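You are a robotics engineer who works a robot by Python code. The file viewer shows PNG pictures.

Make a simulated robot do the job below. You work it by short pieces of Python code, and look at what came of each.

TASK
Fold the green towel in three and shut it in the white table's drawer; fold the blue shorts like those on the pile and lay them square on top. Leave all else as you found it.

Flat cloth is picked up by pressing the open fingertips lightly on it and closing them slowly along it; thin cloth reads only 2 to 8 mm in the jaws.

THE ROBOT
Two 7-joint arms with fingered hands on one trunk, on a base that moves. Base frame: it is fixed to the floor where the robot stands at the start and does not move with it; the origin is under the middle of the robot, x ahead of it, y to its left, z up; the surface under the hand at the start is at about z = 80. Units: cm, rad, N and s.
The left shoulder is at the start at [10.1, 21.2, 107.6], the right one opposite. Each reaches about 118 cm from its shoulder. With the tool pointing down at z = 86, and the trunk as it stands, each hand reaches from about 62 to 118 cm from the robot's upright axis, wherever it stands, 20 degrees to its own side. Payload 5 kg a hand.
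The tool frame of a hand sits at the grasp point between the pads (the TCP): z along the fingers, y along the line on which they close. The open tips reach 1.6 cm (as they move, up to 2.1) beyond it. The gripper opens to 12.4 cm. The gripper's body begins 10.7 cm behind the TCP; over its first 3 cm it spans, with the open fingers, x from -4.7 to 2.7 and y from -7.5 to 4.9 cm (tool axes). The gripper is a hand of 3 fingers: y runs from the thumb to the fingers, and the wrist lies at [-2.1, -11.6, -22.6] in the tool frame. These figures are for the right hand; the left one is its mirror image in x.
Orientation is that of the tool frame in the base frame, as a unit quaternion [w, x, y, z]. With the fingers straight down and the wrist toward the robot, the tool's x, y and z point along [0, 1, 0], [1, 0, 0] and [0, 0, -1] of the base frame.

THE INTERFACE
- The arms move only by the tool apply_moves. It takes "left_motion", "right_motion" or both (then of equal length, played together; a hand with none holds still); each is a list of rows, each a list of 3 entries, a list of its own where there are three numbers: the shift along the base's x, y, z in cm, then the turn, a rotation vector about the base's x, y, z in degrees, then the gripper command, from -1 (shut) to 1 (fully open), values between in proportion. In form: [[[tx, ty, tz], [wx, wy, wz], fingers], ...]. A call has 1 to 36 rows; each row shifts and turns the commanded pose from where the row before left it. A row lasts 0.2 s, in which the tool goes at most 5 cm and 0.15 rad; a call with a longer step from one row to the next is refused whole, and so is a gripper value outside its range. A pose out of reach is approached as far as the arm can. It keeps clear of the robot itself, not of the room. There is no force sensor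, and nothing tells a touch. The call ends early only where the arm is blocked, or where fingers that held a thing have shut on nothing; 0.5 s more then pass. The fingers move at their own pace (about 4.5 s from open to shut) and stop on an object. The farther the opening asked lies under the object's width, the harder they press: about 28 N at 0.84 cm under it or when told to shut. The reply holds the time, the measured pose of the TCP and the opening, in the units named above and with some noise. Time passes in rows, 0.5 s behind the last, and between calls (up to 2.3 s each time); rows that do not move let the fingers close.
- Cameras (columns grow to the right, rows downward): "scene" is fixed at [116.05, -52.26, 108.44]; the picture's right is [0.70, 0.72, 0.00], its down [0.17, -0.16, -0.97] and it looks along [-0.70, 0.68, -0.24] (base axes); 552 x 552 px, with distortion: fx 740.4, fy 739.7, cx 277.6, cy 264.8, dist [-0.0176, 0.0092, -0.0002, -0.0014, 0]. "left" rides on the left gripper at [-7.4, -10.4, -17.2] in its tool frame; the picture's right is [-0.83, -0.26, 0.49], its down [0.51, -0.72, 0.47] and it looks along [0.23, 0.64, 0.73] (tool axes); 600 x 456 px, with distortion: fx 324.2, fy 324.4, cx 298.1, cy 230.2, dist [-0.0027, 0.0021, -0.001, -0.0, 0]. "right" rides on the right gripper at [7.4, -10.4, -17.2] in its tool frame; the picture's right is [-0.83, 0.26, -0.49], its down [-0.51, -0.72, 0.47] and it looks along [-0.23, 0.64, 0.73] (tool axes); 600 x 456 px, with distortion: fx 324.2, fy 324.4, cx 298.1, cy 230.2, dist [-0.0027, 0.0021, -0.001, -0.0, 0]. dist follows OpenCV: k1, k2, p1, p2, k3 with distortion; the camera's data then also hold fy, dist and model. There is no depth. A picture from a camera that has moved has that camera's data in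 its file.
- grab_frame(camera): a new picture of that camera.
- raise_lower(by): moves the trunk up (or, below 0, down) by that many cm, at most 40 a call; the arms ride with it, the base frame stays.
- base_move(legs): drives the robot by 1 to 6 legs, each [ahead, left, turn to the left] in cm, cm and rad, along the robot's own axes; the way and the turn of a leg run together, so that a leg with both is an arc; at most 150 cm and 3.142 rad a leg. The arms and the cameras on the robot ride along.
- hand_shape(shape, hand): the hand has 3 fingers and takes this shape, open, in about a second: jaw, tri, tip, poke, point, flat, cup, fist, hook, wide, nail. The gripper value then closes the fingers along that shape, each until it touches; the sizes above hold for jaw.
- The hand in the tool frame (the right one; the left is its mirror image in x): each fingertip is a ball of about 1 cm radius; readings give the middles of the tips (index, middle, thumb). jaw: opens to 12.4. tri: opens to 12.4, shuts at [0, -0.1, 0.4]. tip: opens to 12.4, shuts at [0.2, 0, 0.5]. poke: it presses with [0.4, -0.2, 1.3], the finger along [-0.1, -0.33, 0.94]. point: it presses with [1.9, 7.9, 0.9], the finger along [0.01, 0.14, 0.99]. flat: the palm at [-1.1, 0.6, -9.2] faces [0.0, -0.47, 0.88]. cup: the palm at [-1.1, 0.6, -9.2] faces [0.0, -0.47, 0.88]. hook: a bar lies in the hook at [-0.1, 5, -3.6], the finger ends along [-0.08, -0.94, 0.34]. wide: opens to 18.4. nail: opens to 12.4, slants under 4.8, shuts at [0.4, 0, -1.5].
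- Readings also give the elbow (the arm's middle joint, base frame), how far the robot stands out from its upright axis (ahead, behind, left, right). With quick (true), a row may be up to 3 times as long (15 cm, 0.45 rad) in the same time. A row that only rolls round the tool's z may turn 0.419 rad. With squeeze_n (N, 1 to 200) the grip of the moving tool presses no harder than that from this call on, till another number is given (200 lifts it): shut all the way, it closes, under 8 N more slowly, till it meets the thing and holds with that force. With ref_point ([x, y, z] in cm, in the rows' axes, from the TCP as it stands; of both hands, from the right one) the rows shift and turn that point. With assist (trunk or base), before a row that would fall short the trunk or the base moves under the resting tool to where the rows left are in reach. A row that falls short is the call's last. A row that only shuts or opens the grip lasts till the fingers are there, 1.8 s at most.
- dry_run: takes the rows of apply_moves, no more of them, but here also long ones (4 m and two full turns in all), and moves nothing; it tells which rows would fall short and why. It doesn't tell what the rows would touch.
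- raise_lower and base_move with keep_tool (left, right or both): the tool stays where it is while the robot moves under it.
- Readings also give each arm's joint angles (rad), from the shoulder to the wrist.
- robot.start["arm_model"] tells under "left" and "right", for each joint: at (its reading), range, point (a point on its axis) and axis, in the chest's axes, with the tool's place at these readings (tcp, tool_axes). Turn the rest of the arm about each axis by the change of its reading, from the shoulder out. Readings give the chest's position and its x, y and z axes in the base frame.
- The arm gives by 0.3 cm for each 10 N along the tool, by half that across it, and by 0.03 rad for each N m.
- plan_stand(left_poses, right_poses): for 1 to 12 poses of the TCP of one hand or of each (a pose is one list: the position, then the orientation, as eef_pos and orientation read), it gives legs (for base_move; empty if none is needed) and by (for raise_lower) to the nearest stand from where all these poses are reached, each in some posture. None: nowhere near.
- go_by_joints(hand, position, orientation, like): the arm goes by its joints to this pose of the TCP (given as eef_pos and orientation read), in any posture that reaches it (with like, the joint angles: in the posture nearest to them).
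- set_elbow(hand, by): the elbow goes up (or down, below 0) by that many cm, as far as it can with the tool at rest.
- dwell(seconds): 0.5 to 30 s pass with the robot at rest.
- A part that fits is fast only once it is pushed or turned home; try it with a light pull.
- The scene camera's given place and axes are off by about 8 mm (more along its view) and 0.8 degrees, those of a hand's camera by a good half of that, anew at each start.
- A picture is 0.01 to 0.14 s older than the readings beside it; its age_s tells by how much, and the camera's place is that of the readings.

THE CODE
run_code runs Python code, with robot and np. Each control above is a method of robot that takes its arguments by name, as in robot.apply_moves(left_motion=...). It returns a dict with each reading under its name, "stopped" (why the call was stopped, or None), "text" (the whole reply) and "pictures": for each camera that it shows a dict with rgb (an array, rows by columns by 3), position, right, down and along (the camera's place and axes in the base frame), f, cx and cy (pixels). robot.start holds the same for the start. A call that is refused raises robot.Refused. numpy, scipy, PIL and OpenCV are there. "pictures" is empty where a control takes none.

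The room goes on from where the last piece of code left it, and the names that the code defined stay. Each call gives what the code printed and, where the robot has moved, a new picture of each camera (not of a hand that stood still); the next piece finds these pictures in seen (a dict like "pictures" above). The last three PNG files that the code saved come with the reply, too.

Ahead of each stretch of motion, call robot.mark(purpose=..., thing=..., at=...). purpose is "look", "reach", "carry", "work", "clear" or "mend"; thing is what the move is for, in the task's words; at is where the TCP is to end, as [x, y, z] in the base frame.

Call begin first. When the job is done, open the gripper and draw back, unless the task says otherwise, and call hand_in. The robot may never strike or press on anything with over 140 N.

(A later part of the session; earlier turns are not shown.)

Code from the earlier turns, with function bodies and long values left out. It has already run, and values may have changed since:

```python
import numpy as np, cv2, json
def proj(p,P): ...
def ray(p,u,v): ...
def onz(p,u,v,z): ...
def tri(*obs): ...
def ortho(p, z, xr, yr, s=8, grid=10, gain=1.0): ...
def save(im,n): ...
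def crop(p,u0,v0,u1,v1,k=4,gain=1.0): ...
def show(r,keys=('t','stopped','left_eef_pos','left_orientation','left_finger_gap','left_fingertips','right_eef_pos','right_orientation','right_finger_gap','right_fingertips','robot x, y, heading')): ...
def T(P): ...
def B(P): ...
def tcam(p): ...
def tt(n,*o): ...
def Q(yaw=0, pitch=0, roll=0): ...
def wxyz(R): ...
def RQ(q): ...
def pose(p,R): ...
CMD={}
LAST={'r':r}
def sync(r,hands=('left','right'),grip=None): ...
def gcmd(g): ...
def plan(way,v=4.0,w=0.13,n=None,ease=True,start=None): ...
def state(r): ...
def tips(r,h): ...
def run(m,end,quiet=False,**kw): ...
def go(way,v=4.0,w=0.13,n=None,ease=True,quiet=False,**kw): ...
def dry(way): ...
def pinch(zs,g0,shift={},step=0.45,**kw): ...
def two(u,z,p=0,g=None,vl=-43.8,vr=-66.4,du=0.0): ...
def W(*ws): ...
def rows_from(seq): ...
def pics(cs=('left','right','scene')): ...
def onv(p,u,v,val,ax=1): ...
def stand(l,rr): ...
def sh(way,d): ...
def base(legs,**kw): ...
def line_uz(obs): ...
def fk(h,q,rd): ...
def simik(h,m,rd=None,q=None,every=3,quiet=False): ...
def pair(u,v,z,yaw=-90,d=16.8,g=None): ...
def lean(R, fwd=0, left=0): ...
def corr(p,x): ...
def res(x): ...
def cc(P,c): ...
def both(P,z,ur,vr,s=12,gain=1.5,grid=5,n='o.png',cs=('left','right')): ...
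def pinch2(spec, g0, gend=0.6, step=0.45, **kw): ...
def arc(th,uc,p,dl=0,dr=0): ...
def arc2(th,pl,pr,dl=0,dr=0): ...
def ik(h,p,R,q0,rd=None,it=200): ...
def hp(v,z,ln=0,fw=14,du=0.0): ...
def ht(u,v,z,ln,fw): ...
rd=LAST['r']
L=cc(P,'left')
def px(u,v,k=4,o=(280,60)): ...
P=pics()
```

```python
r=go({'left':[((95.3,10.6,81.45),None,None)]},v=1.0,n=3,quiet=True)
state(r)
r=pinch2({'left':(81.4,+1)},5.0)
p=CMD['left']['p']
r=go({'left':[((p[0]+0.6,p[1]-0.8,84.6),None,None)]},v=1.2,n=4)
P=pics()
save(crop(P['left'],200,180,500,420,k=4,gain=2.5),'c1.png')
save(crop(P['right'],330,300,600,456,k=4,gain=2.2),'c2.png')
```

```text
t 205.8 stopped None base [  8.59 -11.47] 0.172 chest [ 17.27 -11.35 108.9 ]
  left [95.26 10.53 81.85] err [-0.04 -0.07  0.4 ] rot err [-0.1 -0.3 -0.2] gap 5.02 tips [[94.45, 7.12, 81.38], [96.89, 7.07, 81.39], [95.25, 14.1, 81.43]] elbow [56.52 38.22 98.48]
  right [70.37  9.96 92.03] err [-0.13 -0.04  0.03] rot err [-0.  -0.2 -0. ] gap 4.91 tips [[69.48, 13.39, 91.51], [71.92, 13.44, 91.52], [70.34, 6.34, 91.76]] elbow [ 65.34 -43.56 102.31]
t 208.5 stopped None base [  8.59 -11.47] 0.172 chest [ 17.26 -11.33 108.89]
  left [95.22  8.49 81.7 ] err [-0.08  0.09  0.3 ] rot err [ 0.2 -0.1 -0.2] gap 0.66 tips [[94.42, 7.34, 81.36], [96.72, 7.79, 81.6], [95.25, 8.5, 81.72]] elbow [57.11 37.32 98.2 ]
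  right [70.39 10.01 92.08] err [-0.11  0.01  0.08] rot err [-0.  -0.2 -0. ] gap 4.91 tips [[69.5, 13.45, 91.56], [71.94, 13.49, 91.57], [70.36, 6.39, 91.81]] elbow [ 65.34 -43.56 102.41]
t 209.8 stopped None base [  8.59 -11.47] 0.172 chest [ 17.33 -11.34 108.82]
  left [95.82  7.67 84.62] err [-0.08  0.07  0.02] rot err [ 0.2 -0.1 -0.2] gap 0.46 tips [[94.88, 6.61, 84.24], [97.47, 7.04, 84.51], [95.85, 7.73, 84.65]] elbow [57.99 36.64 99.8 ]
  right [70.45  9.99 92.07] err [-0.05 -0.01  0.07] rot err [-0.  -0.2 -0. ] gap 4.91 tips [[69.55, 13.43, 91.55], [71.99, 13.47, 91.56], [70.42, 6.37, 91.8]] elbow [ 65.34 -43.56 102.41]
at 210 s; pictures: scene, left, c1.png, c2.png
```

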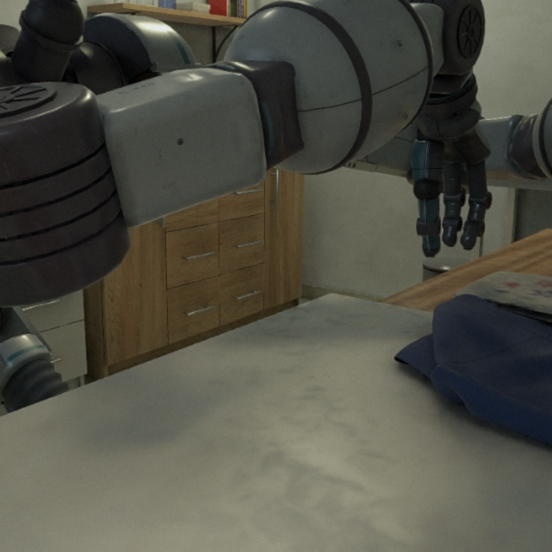

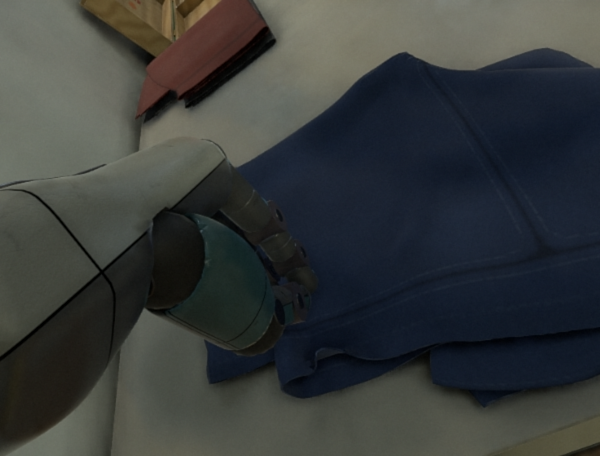

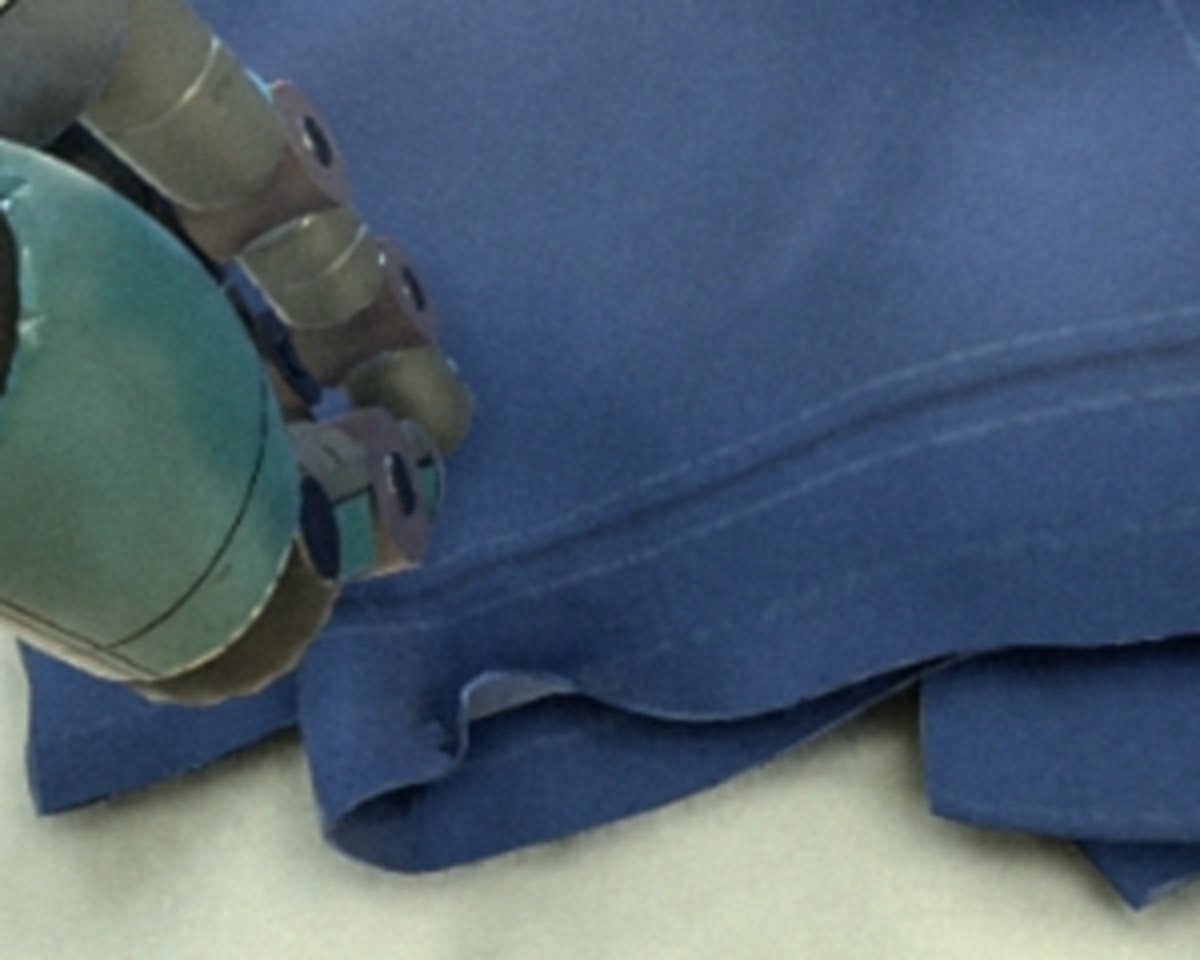

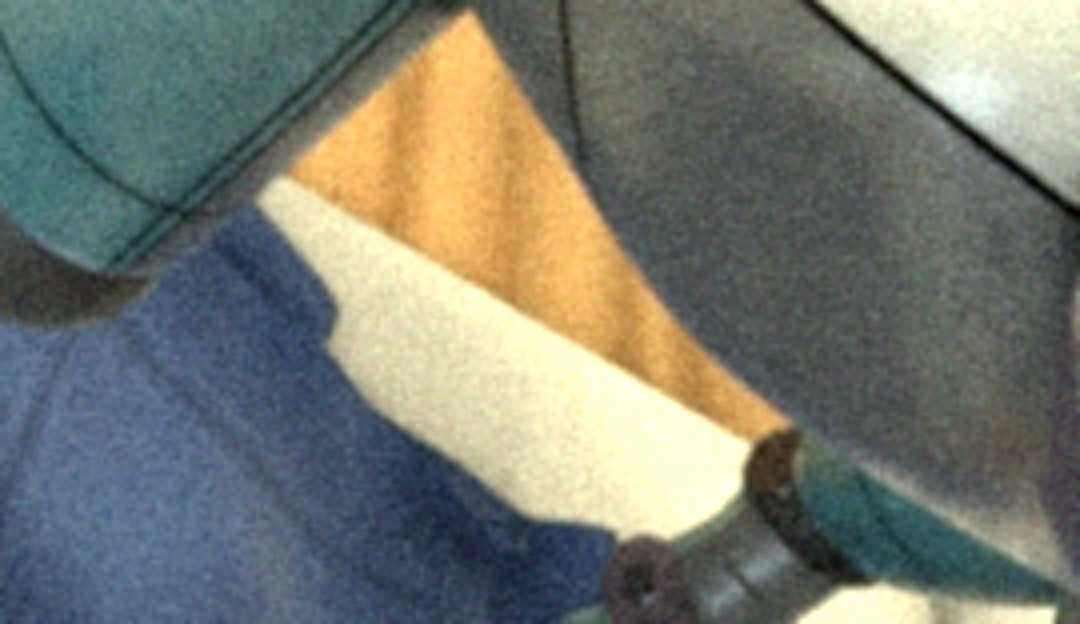

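```python
both(P,80.6,(85,110),(0,22),s=28,gain=2.2,n='o.png')
L=cc(P,'left');Rr=cc(P,'right')
def pl(u,v): return (200+u/4,180+v/4)
def pr(u,v): return (330+u/4,300+v/4)
for nm,q in dict(cornertip=pl(327,835),low=pl(410,872),top1=pl(460,760),top2=pl(480,680),side=pl(298,700),hemc=pl(40,812),hem2=pl(295,728),lowmid=pl(720,780),topmid=pl(700,718)).items():
    print(nm,[onz(L,*q,z).round(1).tolist() for z in (80.2,81.2,82.2,83.2)])
for nm,q in dict(c=pr(612,535),b=pr(525,520),a=pr(380,415)).items():
    print(nm,[onz(Rr,*q,z).round(1).tolist() for z in (80.2,81.2,82.2,83.2)])
print(tri((L,*pl(327,835)),(Rr,*pr(612,535))))
```

```text
cornertip [[100.7, 10.8, 80.2], [100.1, 11.2, 81.2], [99.5, 11.5, 82.2], [99.0, 11.8, 83.2]]
low [[99.3, 12.0, 80.2], [98.8, 12.3, 81.2], [98.3, 12.5, 82.2], [97.8, 12.8, 83.2]]
top1 [[97.8, 10.7, 80.2], [97.3, 11.0, 81.2], [96.9, 11.4, 82.2], [96.5, 11.7, 83.2]]
top2 [[96.9, 9.6, 80.2], [96.6, 10.0, 81.2], [96.2, 10.4, 82.2], [95.8, 10.8, 83.2]]
side [[100.6, 8.3, 80.2], [100.0, 8.8, 81.2], [99.5, 9.2, 82.2], [98.9, 9.7, 83.2]]
hemc [[107.0, 7.8, 80.2], [106.2, 8.3, 81.2], [105.3, 8.8, 82.2], [104.5, 9.3, 83.2]]
hem2 [[100.8, 8.8, 80.2], [100.2, 9.2, 81.2], [99.7, 9.6, 82.2], [99.1, 10.1, 83.2]]
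lowmid [[93.6, 12.8, 80.2], [93.4, 13.0, 81.2], [93.2, 13.3, 82.2], [92.9, 13.5, 83.2]]
topmid [[93.5, 11.8, 80.2], [93.3, 12.1, 81.2], [93.1, 12.4, 82.2], [92.8, 12.7, 83.2]]
c [[102.8, 12.2, 80.2], [101.5, 11.7, 81.2], [100.1, 11.3, 82.2], [98.7, 10.8, 83.2]]
b [[99.1, 11.3, 80.2], [97.8, 10.9, 81.2], [96.6, 10.5, 82.2], [95.4, 10.1, 83.2]]
a [[93.3, 12.1, 80.2], [92.3, 11.7, 81.2], [91.2, 11.3, 82.2], [90.2, 10.8, 83.2]]
(array([99.70443098, 11.33249228, 82.27375177]), [0.23, 0.23])
at 210 s; pictures: o.png
```

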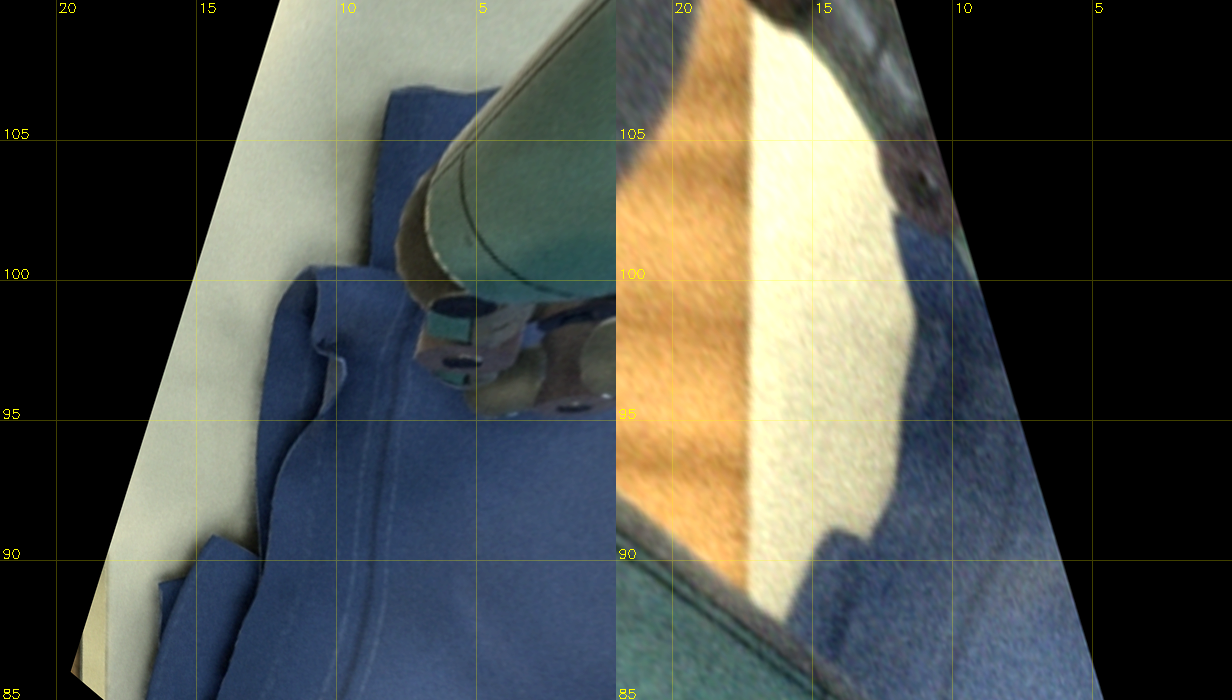

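```python
robot.mark(purpose='mend',thing='blue shorts',at=[float(x) for x in B(np.array([97.9,8.9,81.9]))])
way={'left':[((97.5,8.8,86),Q(-25,5),5.2),((97.9,8.9,85),Q(-8,7),None),((97.9,8.9,82.9),None,None)]}
m,end=plan(way,v=2.5); print(robot.dry_run(**m)['text']); simik('left',m)
r=run(m,end)
P=pics()
save(crop(P['left'],200,180,500,420,k=4,gain=2.5),'c1.png')
both(P,81.5,(85,110),(0,22),s=28,gain=2.2,n='o.png')
```

```text
every row is in reach
left fingertips at the last pose, as now bent (base frame): [[96.1, 24.6, 82.7], [95.5, 27.1, 82.8], [94.9, 25.5, 83.0]]
1 [96.  8. 85.] [ 1.97  0.67 -1.15  1.24  1.85 -1.42 -1.03] elbow [ 58.  37. 100.] wrist [ 98.  19. 107.]
4 [96.  8. 86.] [ 1.96  0.75 -1.15  1.37  1.75 -1.23 -0.69] elbow [ 55.  40. 100.] wrist [ 94.  20. 108.]
7 [97.  9. 86.] [ 1.97  0.83 -1.19  1.52  1.54 -1.07 -0.25] elbow [ 53.  43. 100.] wrist [ 90.  19. 108.]
10 [97.  9. 86.] [ 1.98  0.86 -1.24  1.64  1.24 -1.03  0.27] elbow [ 52.  44. 101.] wrist [ 87.  17. 108.]
13 [98.  9. 85.] [ 1.96  0.85 -1.26  1.73  0.92 -1.13  0.77] elbow [ 52.  43. 100.] wrist [ 84.  13. 106.]
15 [98.  9. 83.] [ 1.94  0.85 -1.27  1.72  0.89 -1.11  0.79] elbow [52. 43. 99.] wrist [ 84.  13. 104.]
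t 213.2 stopped None base [  8.59 -11.46] 0.172 chest [ 17.34 -11.33 108.92]
  left [97.8   8.91 82.9 ] err [-0.1   0.01  0.  ] rot err [ 0.1  0.  -0. ] gap 4.96 tips [[101.23, 7.56, 82.85], [101.61, 10.01, 82.83], [94.14, 9.44, 82.18]] elbow [52.16 43.45 99.41]
  right [70.45  9.99 92.04] err [-0.05 -0.01  0.04] rot err [-0.  -0.2 -0. ] gap 4.91 tips [[69.55, 13.43, 91.52], [71.99, 13.47, 91.53], [70.42, 6.37, 91.77]] elbow [ 65.34 -43.56 102.41]
at 213 s; pictures: scene, left, c1.png, o.png
```

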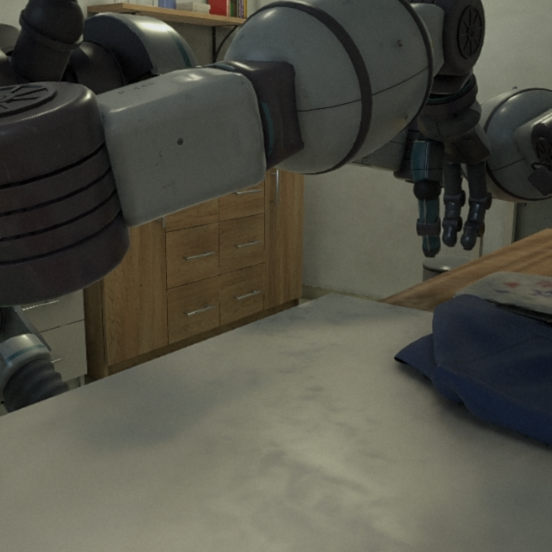

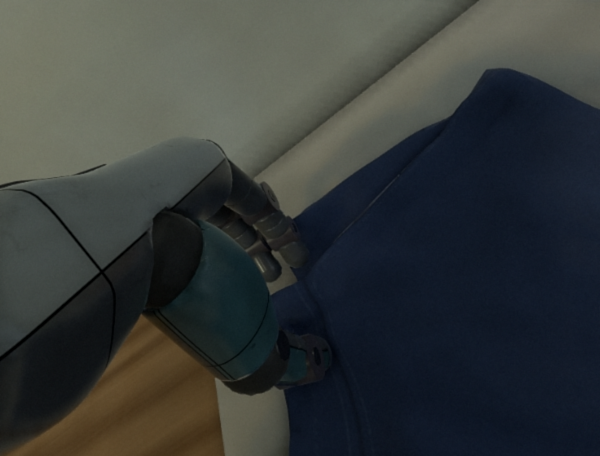

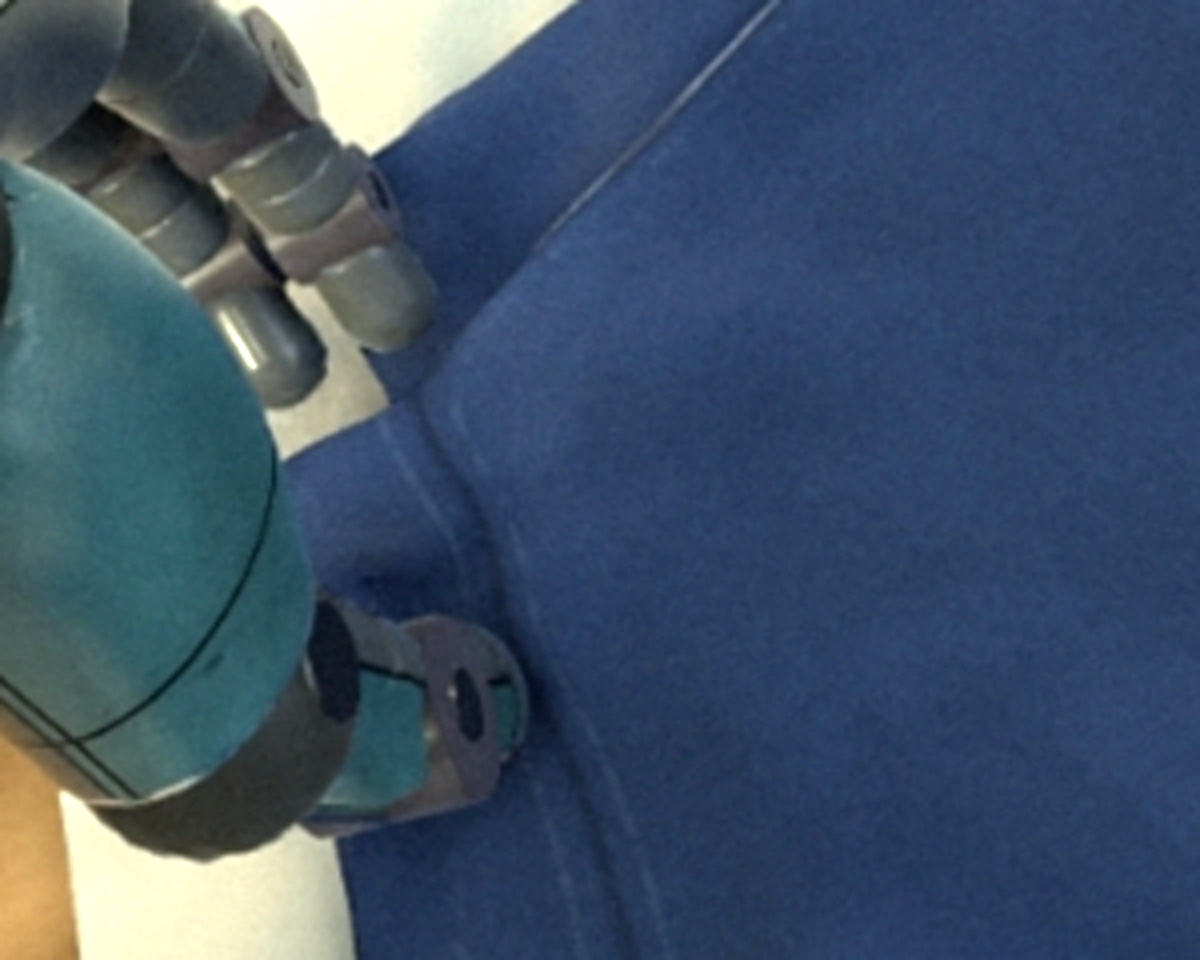

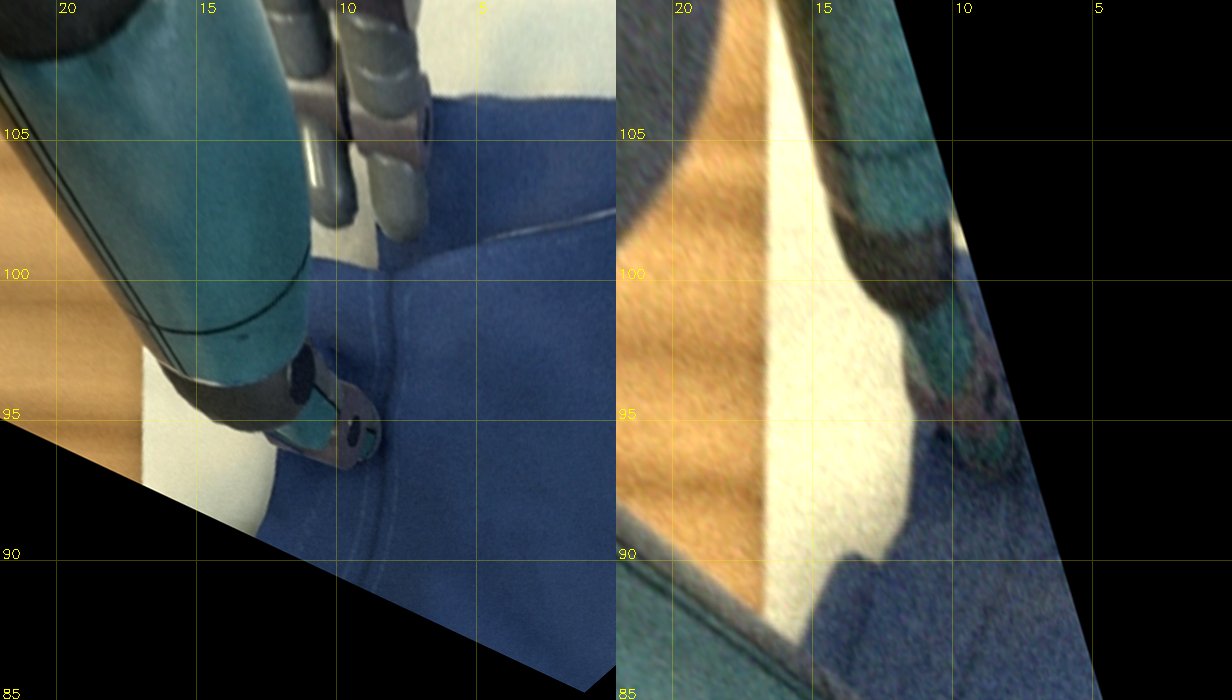

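```python
r=go({'left':[((97.9,8.9,81.85),None,None)]},v=1.0,n=2)
r=pinch2({'left':(81.5,-1)},5.2)
p=CMD['left']['p']
r=go({'left':[((p[0]+1.2,p[1]-1.0,85),None,None)]},v=1.3,n=4)
P=pics()
save(crop(P['left'],200,180,500,420,k=4,gain=2.5),'c1.png')
save(crop(P['right'],330,300,600,456,k=4,gain=2.2),'c2.png')
```

```text
t 214.1 stopped None base [  8.59 -11.47] 0.172 chest [ 17.25 -11.35 108.94]
  left [97.76  8.87 82.22] err [-0.14 -0.03  0.37] rot err [-0.1  0.2 -0.1] gap 4.98 tips [[101.18, 7.51, 82.17], [101.56, 9.96, 82.14], [94.26, 9.34, 81.52]] elbow [52.03 43.37 99.01]
  right [70.4   9.98 92.09] err [-0.1  -0.02  0.09] rot err [-0.  -0.2 -0. ] gap 4.91 tips [[69.5, 13.41, 91.57], [71.94, 13.46, 91.58], [70.36, 6.36, 91.82]] elbow [ 65.34 -43.56 102.41]
t 216.8 stopped None base [  8.59 -11.47] 0.172 chest [ 17.3  -11.34 108.81]
  left [95.59  9.22 81.76] err [-0.03  0.    0.26] rot err [-0.1 -0.1  0.1] gap 0.73 tips [[96.68, 8.08, 81.46], [96.71, 10.61, 81.71], [94.95, 9.19, 81.48]] elbow [50.79 44.8  99.61]
  right [70.42  9.98 92.07] err [-0.08 -0.02  0.07] rot err [-0.  -0.2 -0. ] gap 4.91 tips [[69.52, 13.41, 91.55], [71.96, 13.46, 91.56], [70.38, 6.36, 91.8]] elbow [ 65.36 -43.55 102.31]
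t 218.1 stopped None base [  8.59 -11.47] 0.172 chest [ 17.32 -11.32 108.89]
  left [96.78  8.29 85.06] err [-0.04  0.07  0.06] rot err [-0.1  0.  -0. ] gap 0.09 tips [[97.81, 7.19, 84.75], [97.72, 9.73, 84.9], [96.09, 8.29, 84.75]] elbow [ 52.1   43.76 100.99]
  right [70.45 10.   92.04] err [-0.05  0.    0.04] rot err [-0.  -0.2 -0. ] gap 4.91 tips [[69.56, 13.44, 91.52], [72.0, 13.48, 91.53], [70.42, 6.38, 91.77]] elbow [ 65.34 -43.56 102.4 ]
at 218 s; pictures: scene, left, c1.png, c2.png
```

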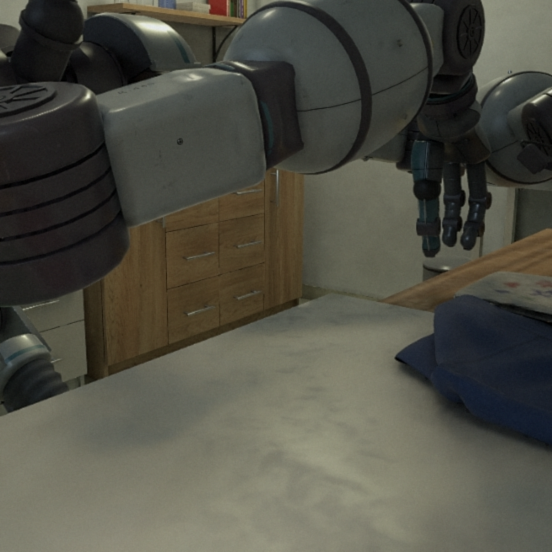

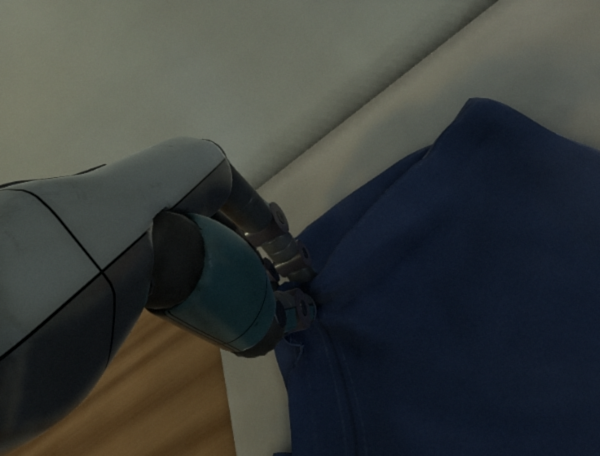

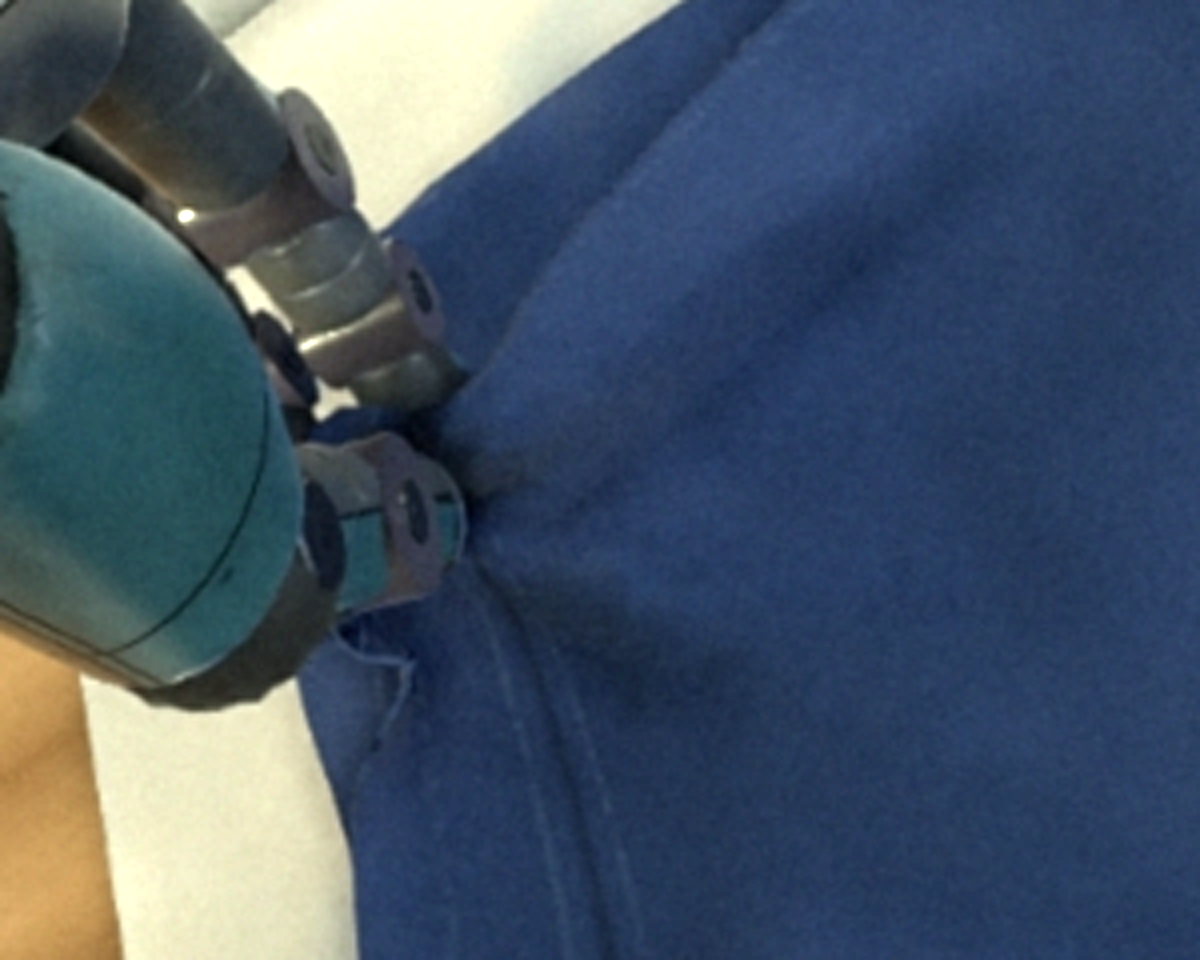

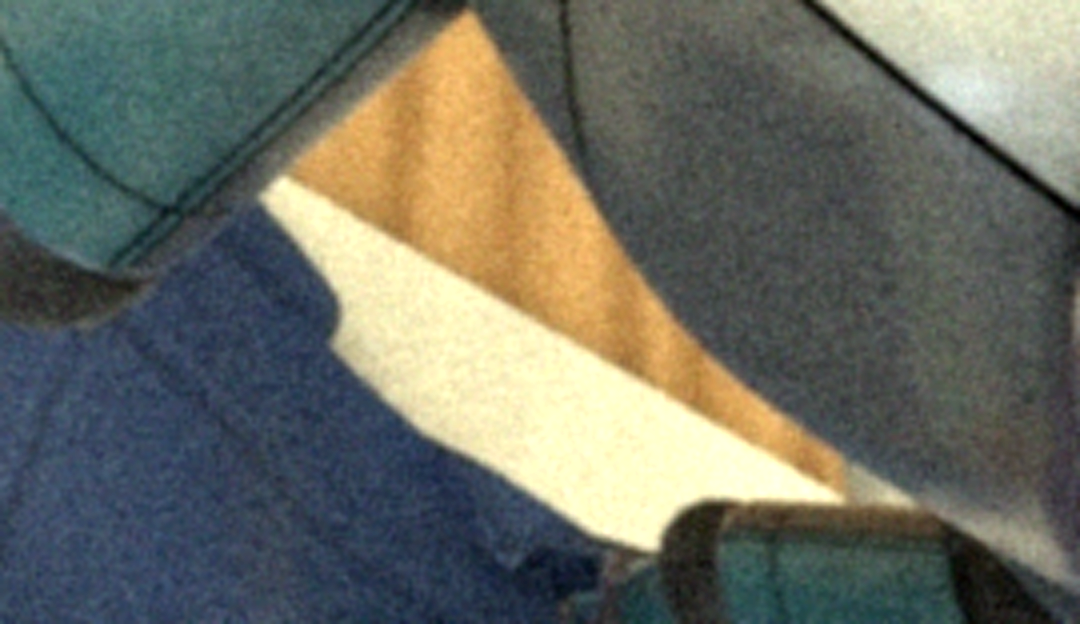

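```python
way={'left':[((99,5.3,85.5),Q(-50,3),None)],'right':[((70.5,12,90),Q(90),5.0)]}
way2={'left':way['left']+[(None,None,None)]*2,'right':way['right']+[((70.8,16,87),None,None),((70.8,16,81.8),None,None)]}
m,end=plan(way2,v=2.5); print(robot.dry_run(**m)['text']); q=simik('left',m,every=10); print(fk('left',q,LAST['r'])[2].round(0))
robot.mark(purpose='mend',thing='blue shorts',at=[float(x) for x in B(np.array([99,5.3,85.5]))])
r=go(way,v=1.5)
P=pics()
save(crop(P['right'],200,200,420,420,k=5,gain=2.2),'c2.png')
both(P,81.5,(60,100),(-5,25),s=18,gain=2.2,n='o.png')
```

```text
every row is in reach
left fingertips at the last pose, as now bent (base frame): [[96.8, 20.6, 85.1], [98.2, 22.8, 85.3], [96.0, 22.4, 85.3]]
right fingertips at the last pose, as now bent (base frame): [[65.6, 31.0, 81.3], [67.9, 31.5, 81.3], [67.6, 24.2, 81.5]]
1 [97.  8. 85.] [ 1.99  0.86 -1.3   1.75  0.93 -1.11  0.78] elbow [ 52.  44. 101.] wrist [ 83.  13. 106.]
11 [99.  5. 86.] [ 2.    0.76 -1.25  1.45  1.56 -1.05 -0.25] elbow [ 56.  40. 101.] wrist [ 92.  17. 107.]
13 [99.  5. 86.] [ 2.    0.76 -1.25  1.45  1.56 -1.05 -0.25] elbow [ 56.  40. 101.] wrist [ 92.  17. 107.]
[[ 19.   1. 108.]
 [ 19.  10. 108.]
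 [ 29.  20. 106.]
 [ 56.  40. 101.]
 [ 69.  34. 103.]
 [ 92.  17. 107.]
 [ 95.  14. 103.]]
t 220.2 stopped None base [  8.59 -11.47] 0.172 chest [ 17.32 -11.31 108.84]
  left [98.95  5.25 85.56] err [-0.05 -0.05  0.06] rot err [-0.1 -0.4  0.3] gap 0.0 tips [[99.36, 4.06, 85.02], [100.5, 5.75, 85.34], [98.61, 5.9, 85.31]] elbow [ 55.46  40.25 101.09]
  right [70.4  12.01 90.04] err [-0.1   0.01  0.04] rot err [-0.1 -0.2 -0. ] gap 4.91 tips [[69.51, 15.44, 89.51], [71.95, 15.49, 89.53], [70.37, 8.39, 89.78]] elbow [ 65.52 -41.88 101.31]
at 220 s; pictures: scene, right, left, c2.png, o.png
```

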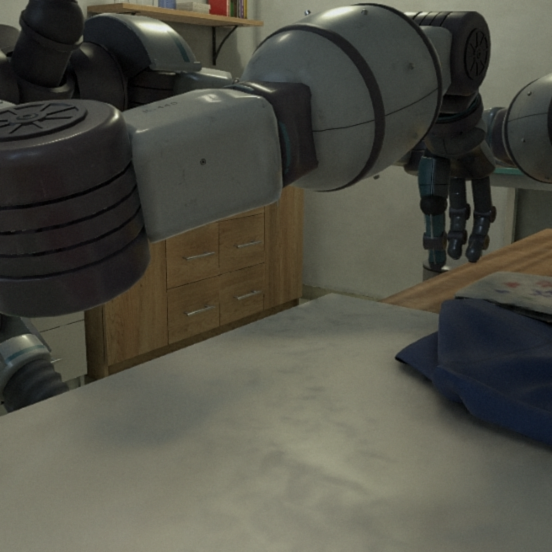

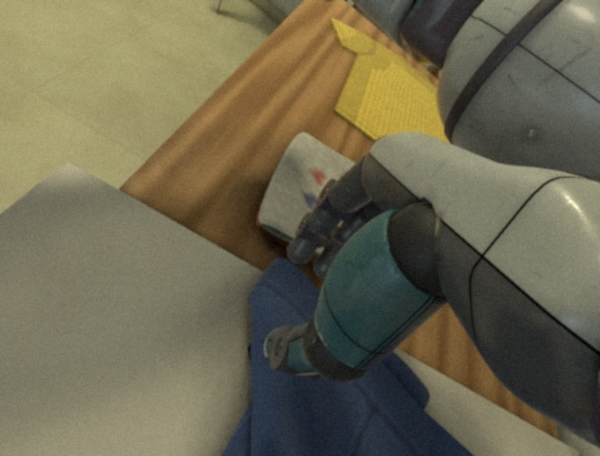

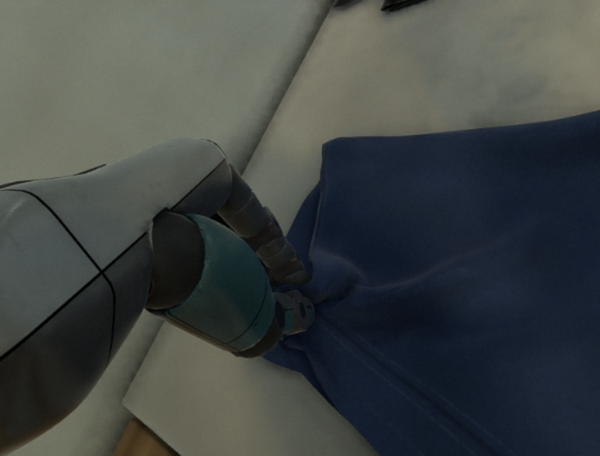

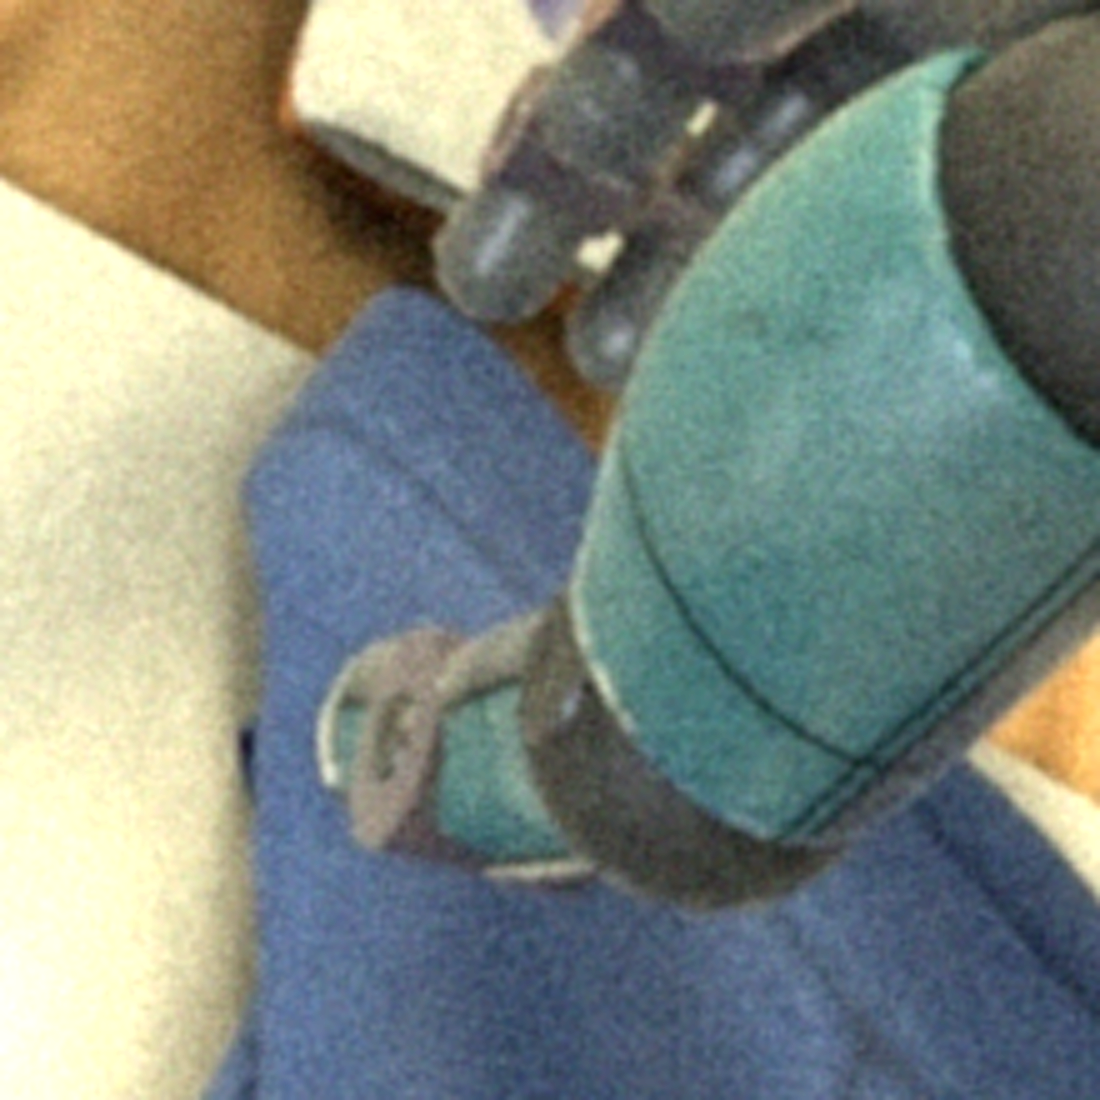

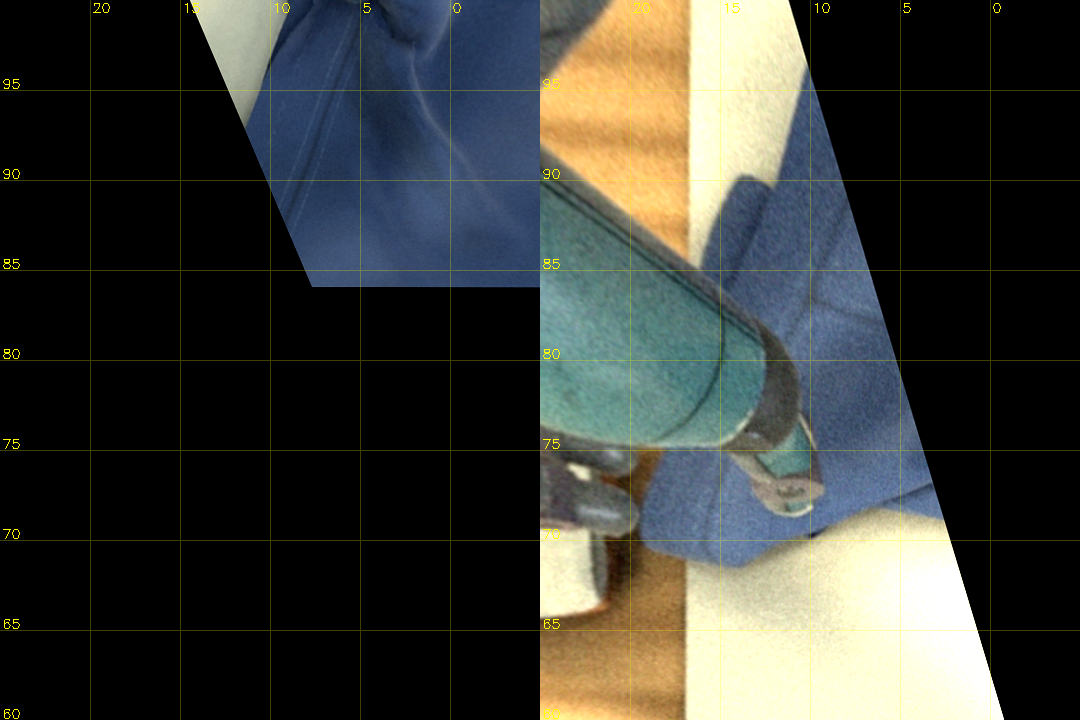

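```python
robot.mark(purpose='mend',thing='blue shorts',at=[float(x) for x in B(np.array([70.7,16.6,82]))])
Rr_=lean(Q(90),0,4)
r=go({'right':[((70.7,16.6,86),Rr_,5.7),((70.7,16.6,83.3),None,None)]},v=2.5)
P=pics()
save(crop(P['right'],200,200,420,420,k=5,gain=2.2),'c2.png')
```

```text
t 221.6 stopped None base [  8.59 -11.46] 0.172 chest [ 17.34 -11.35 108.73]
  left [98.95  5.26 85.55] err [-0.05 -0.04  0.05] rot err [-0.1 -0.4  0.3] gap 0.0 tips [[99.36, 4.07, 85.01], [100.5, 5.76, 85.33], [98.62, 5.91, 85.3]] elbow [ 55.45  40.25 101.01]
  right [70.64 16.61 83.39] err [-0.06  0.01  0.09] rot err [-0.2 -0.1 -0. ] gap 5.53 tips [[69.74, 20.39, 83.19], [72.18, 20.45, 83.11], [70.69, 12.73, 82.72]] elbow [ 65.17 -39.27  96.5 ]
at 222 s; pictures: scene, right, c2.png
```

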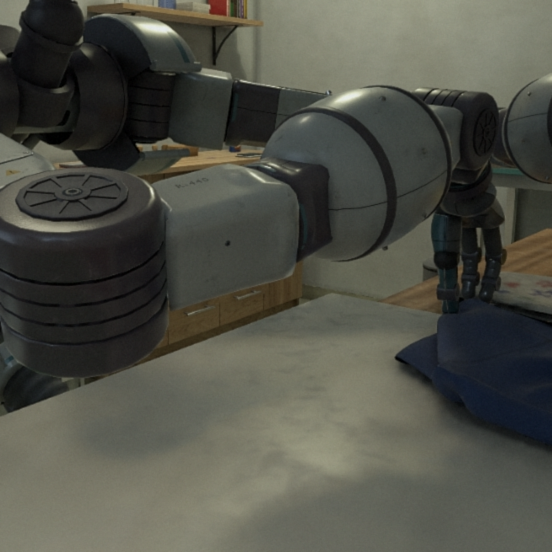

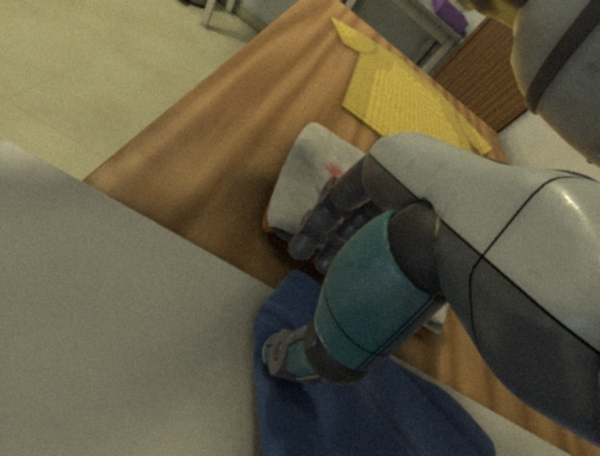

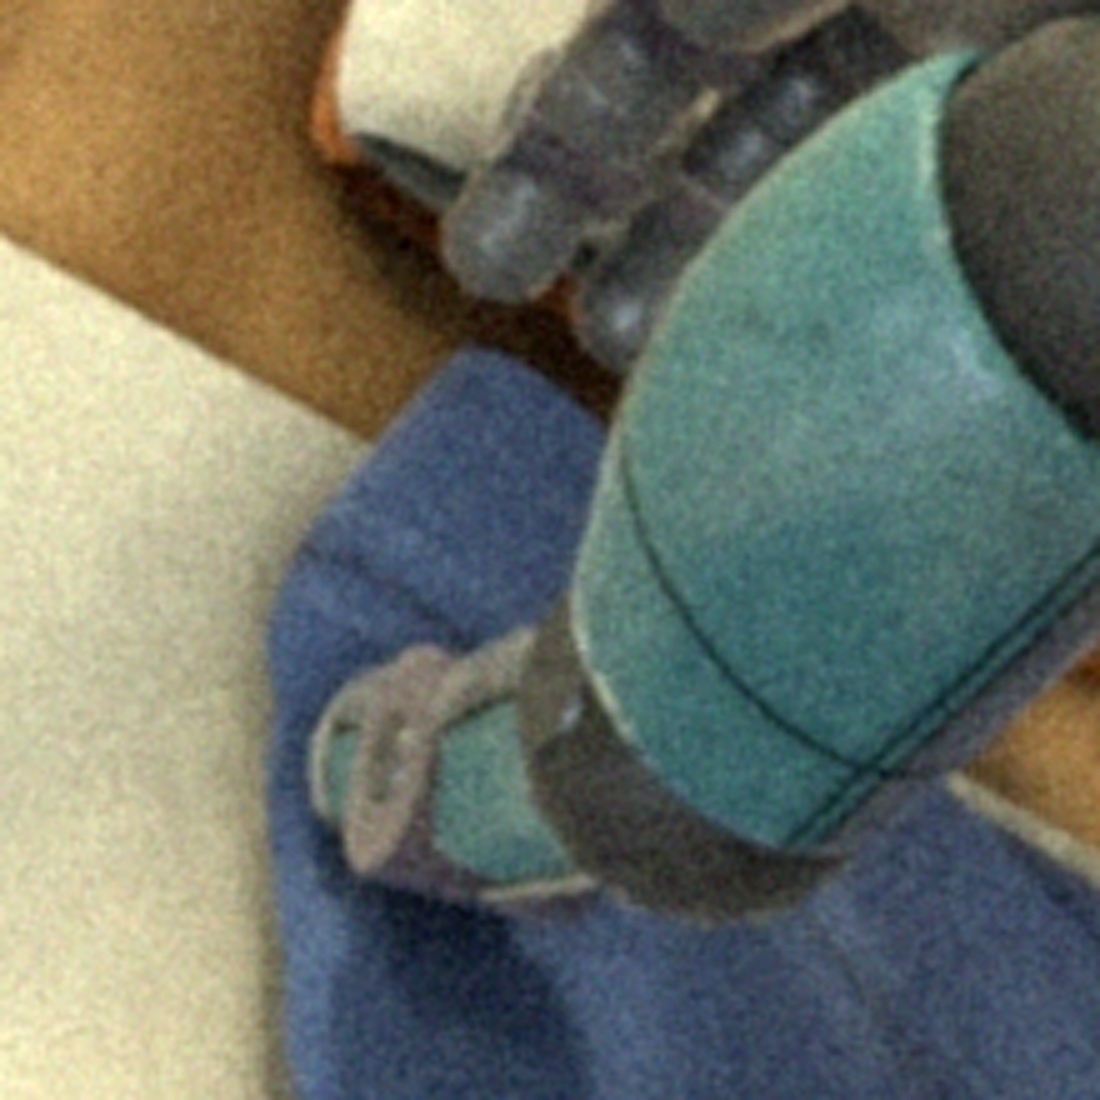

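```python
r=go({'right':[((70.7,16.5,82.0),None,None)]},v=1.0,n=2)
r=pinch2({'right':(81.75,-1)},5.7)
p=CMD['right']['p']
r=go({'right':[((p[0]-0.5,p[1]-1.5,88),None,None)],'left':[((99.5,3.5,88),None,None)]},v=1.6)
P=pics()
save(crop(P['right'],200,200,420,420,k=5,gain=2.2),'c2.png')
save(crop(P['scene'],370,230,552,460,k=5,gain=2.2),'c3.png')
```

```text
t 222.5 stopped None base [  8.59 -11.47] 0.172 chest [ 17.28 -11.36 108.83]
  left [98.92  5.25 85.58] err [-0.08 -0.05  0.08] rot err [-0.1 -0.4  0.3] gap 0.0 tips [[99.33, 4.05, 85.04], [100.47, 5.74, 85.36], [98.58, 5.89, 85.33]] elbow [ 55.46  40.25 101.09]
  right [70.65 16.48 82.44] err [-0.05 -0.02  0.44] rot err [-0.5 -0.3 -0.1] gap 5.66 tips [[69.75, 20.26, 82.22], [72.19, 20.31, 82.14], [70.61, 12.6, 81.85]] elbow [ 65.05 -39.46  96.3 ]
t 225.4 stopped None base [  8.59 -11.47] 0.172 chest [ 17.29 -11.35 108.82]
  left [98.92  5.26 85.58] err [-0.08 -0.04  0.08] rot err [-0.1 -0.4  0.3] gap 0.0 tips [[99.33, 4.06, 85.04], [100.47, 5.75, 85.36], [98.58, 5.9, 85.33]] elbow [ 55.46  40.25 101.09]
  right [70.63 14.11 82.04] err [-0.07  0.16  0.29] rot err [ 0.3 -0.  -0.2] gap 1.29 tips [[69.96, 15.46, 81.74], [72.2, 15.71, 81.84], [70.48, 13.49, 81.98]] elbow [ 64.41 -41.88  95.59]
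t 227.1 stopped None base [  8.59 -11.47] 0.172 chest [ 17.34 -11.31 108.79]
  left [99.46  3.56 88.01] err [-0.04  0.06  0.01] rot err [-0.1 -0.4  0.3] gap 0.0 tips [[99.87, 2.37, 87.47], [101.01, 4.06, 87.79], [99.11, 4.13, 87.68]] elbow [ 56.57  39.06 101.99]
  right [70.16 12.52 88.02] err [-0.04  0.07  0.02] rot err [ 0.1 -0.  -0. ] gap 0.44 tips [[69.12, 13.64, 87.58], [71.69, 13.6, 87.75], [70.03, 11.73, 87.8]] elbow [ 64.92 -42.97  98.89]
at 227 s; pictures: scene, right, left, c2.png, c3.png
```

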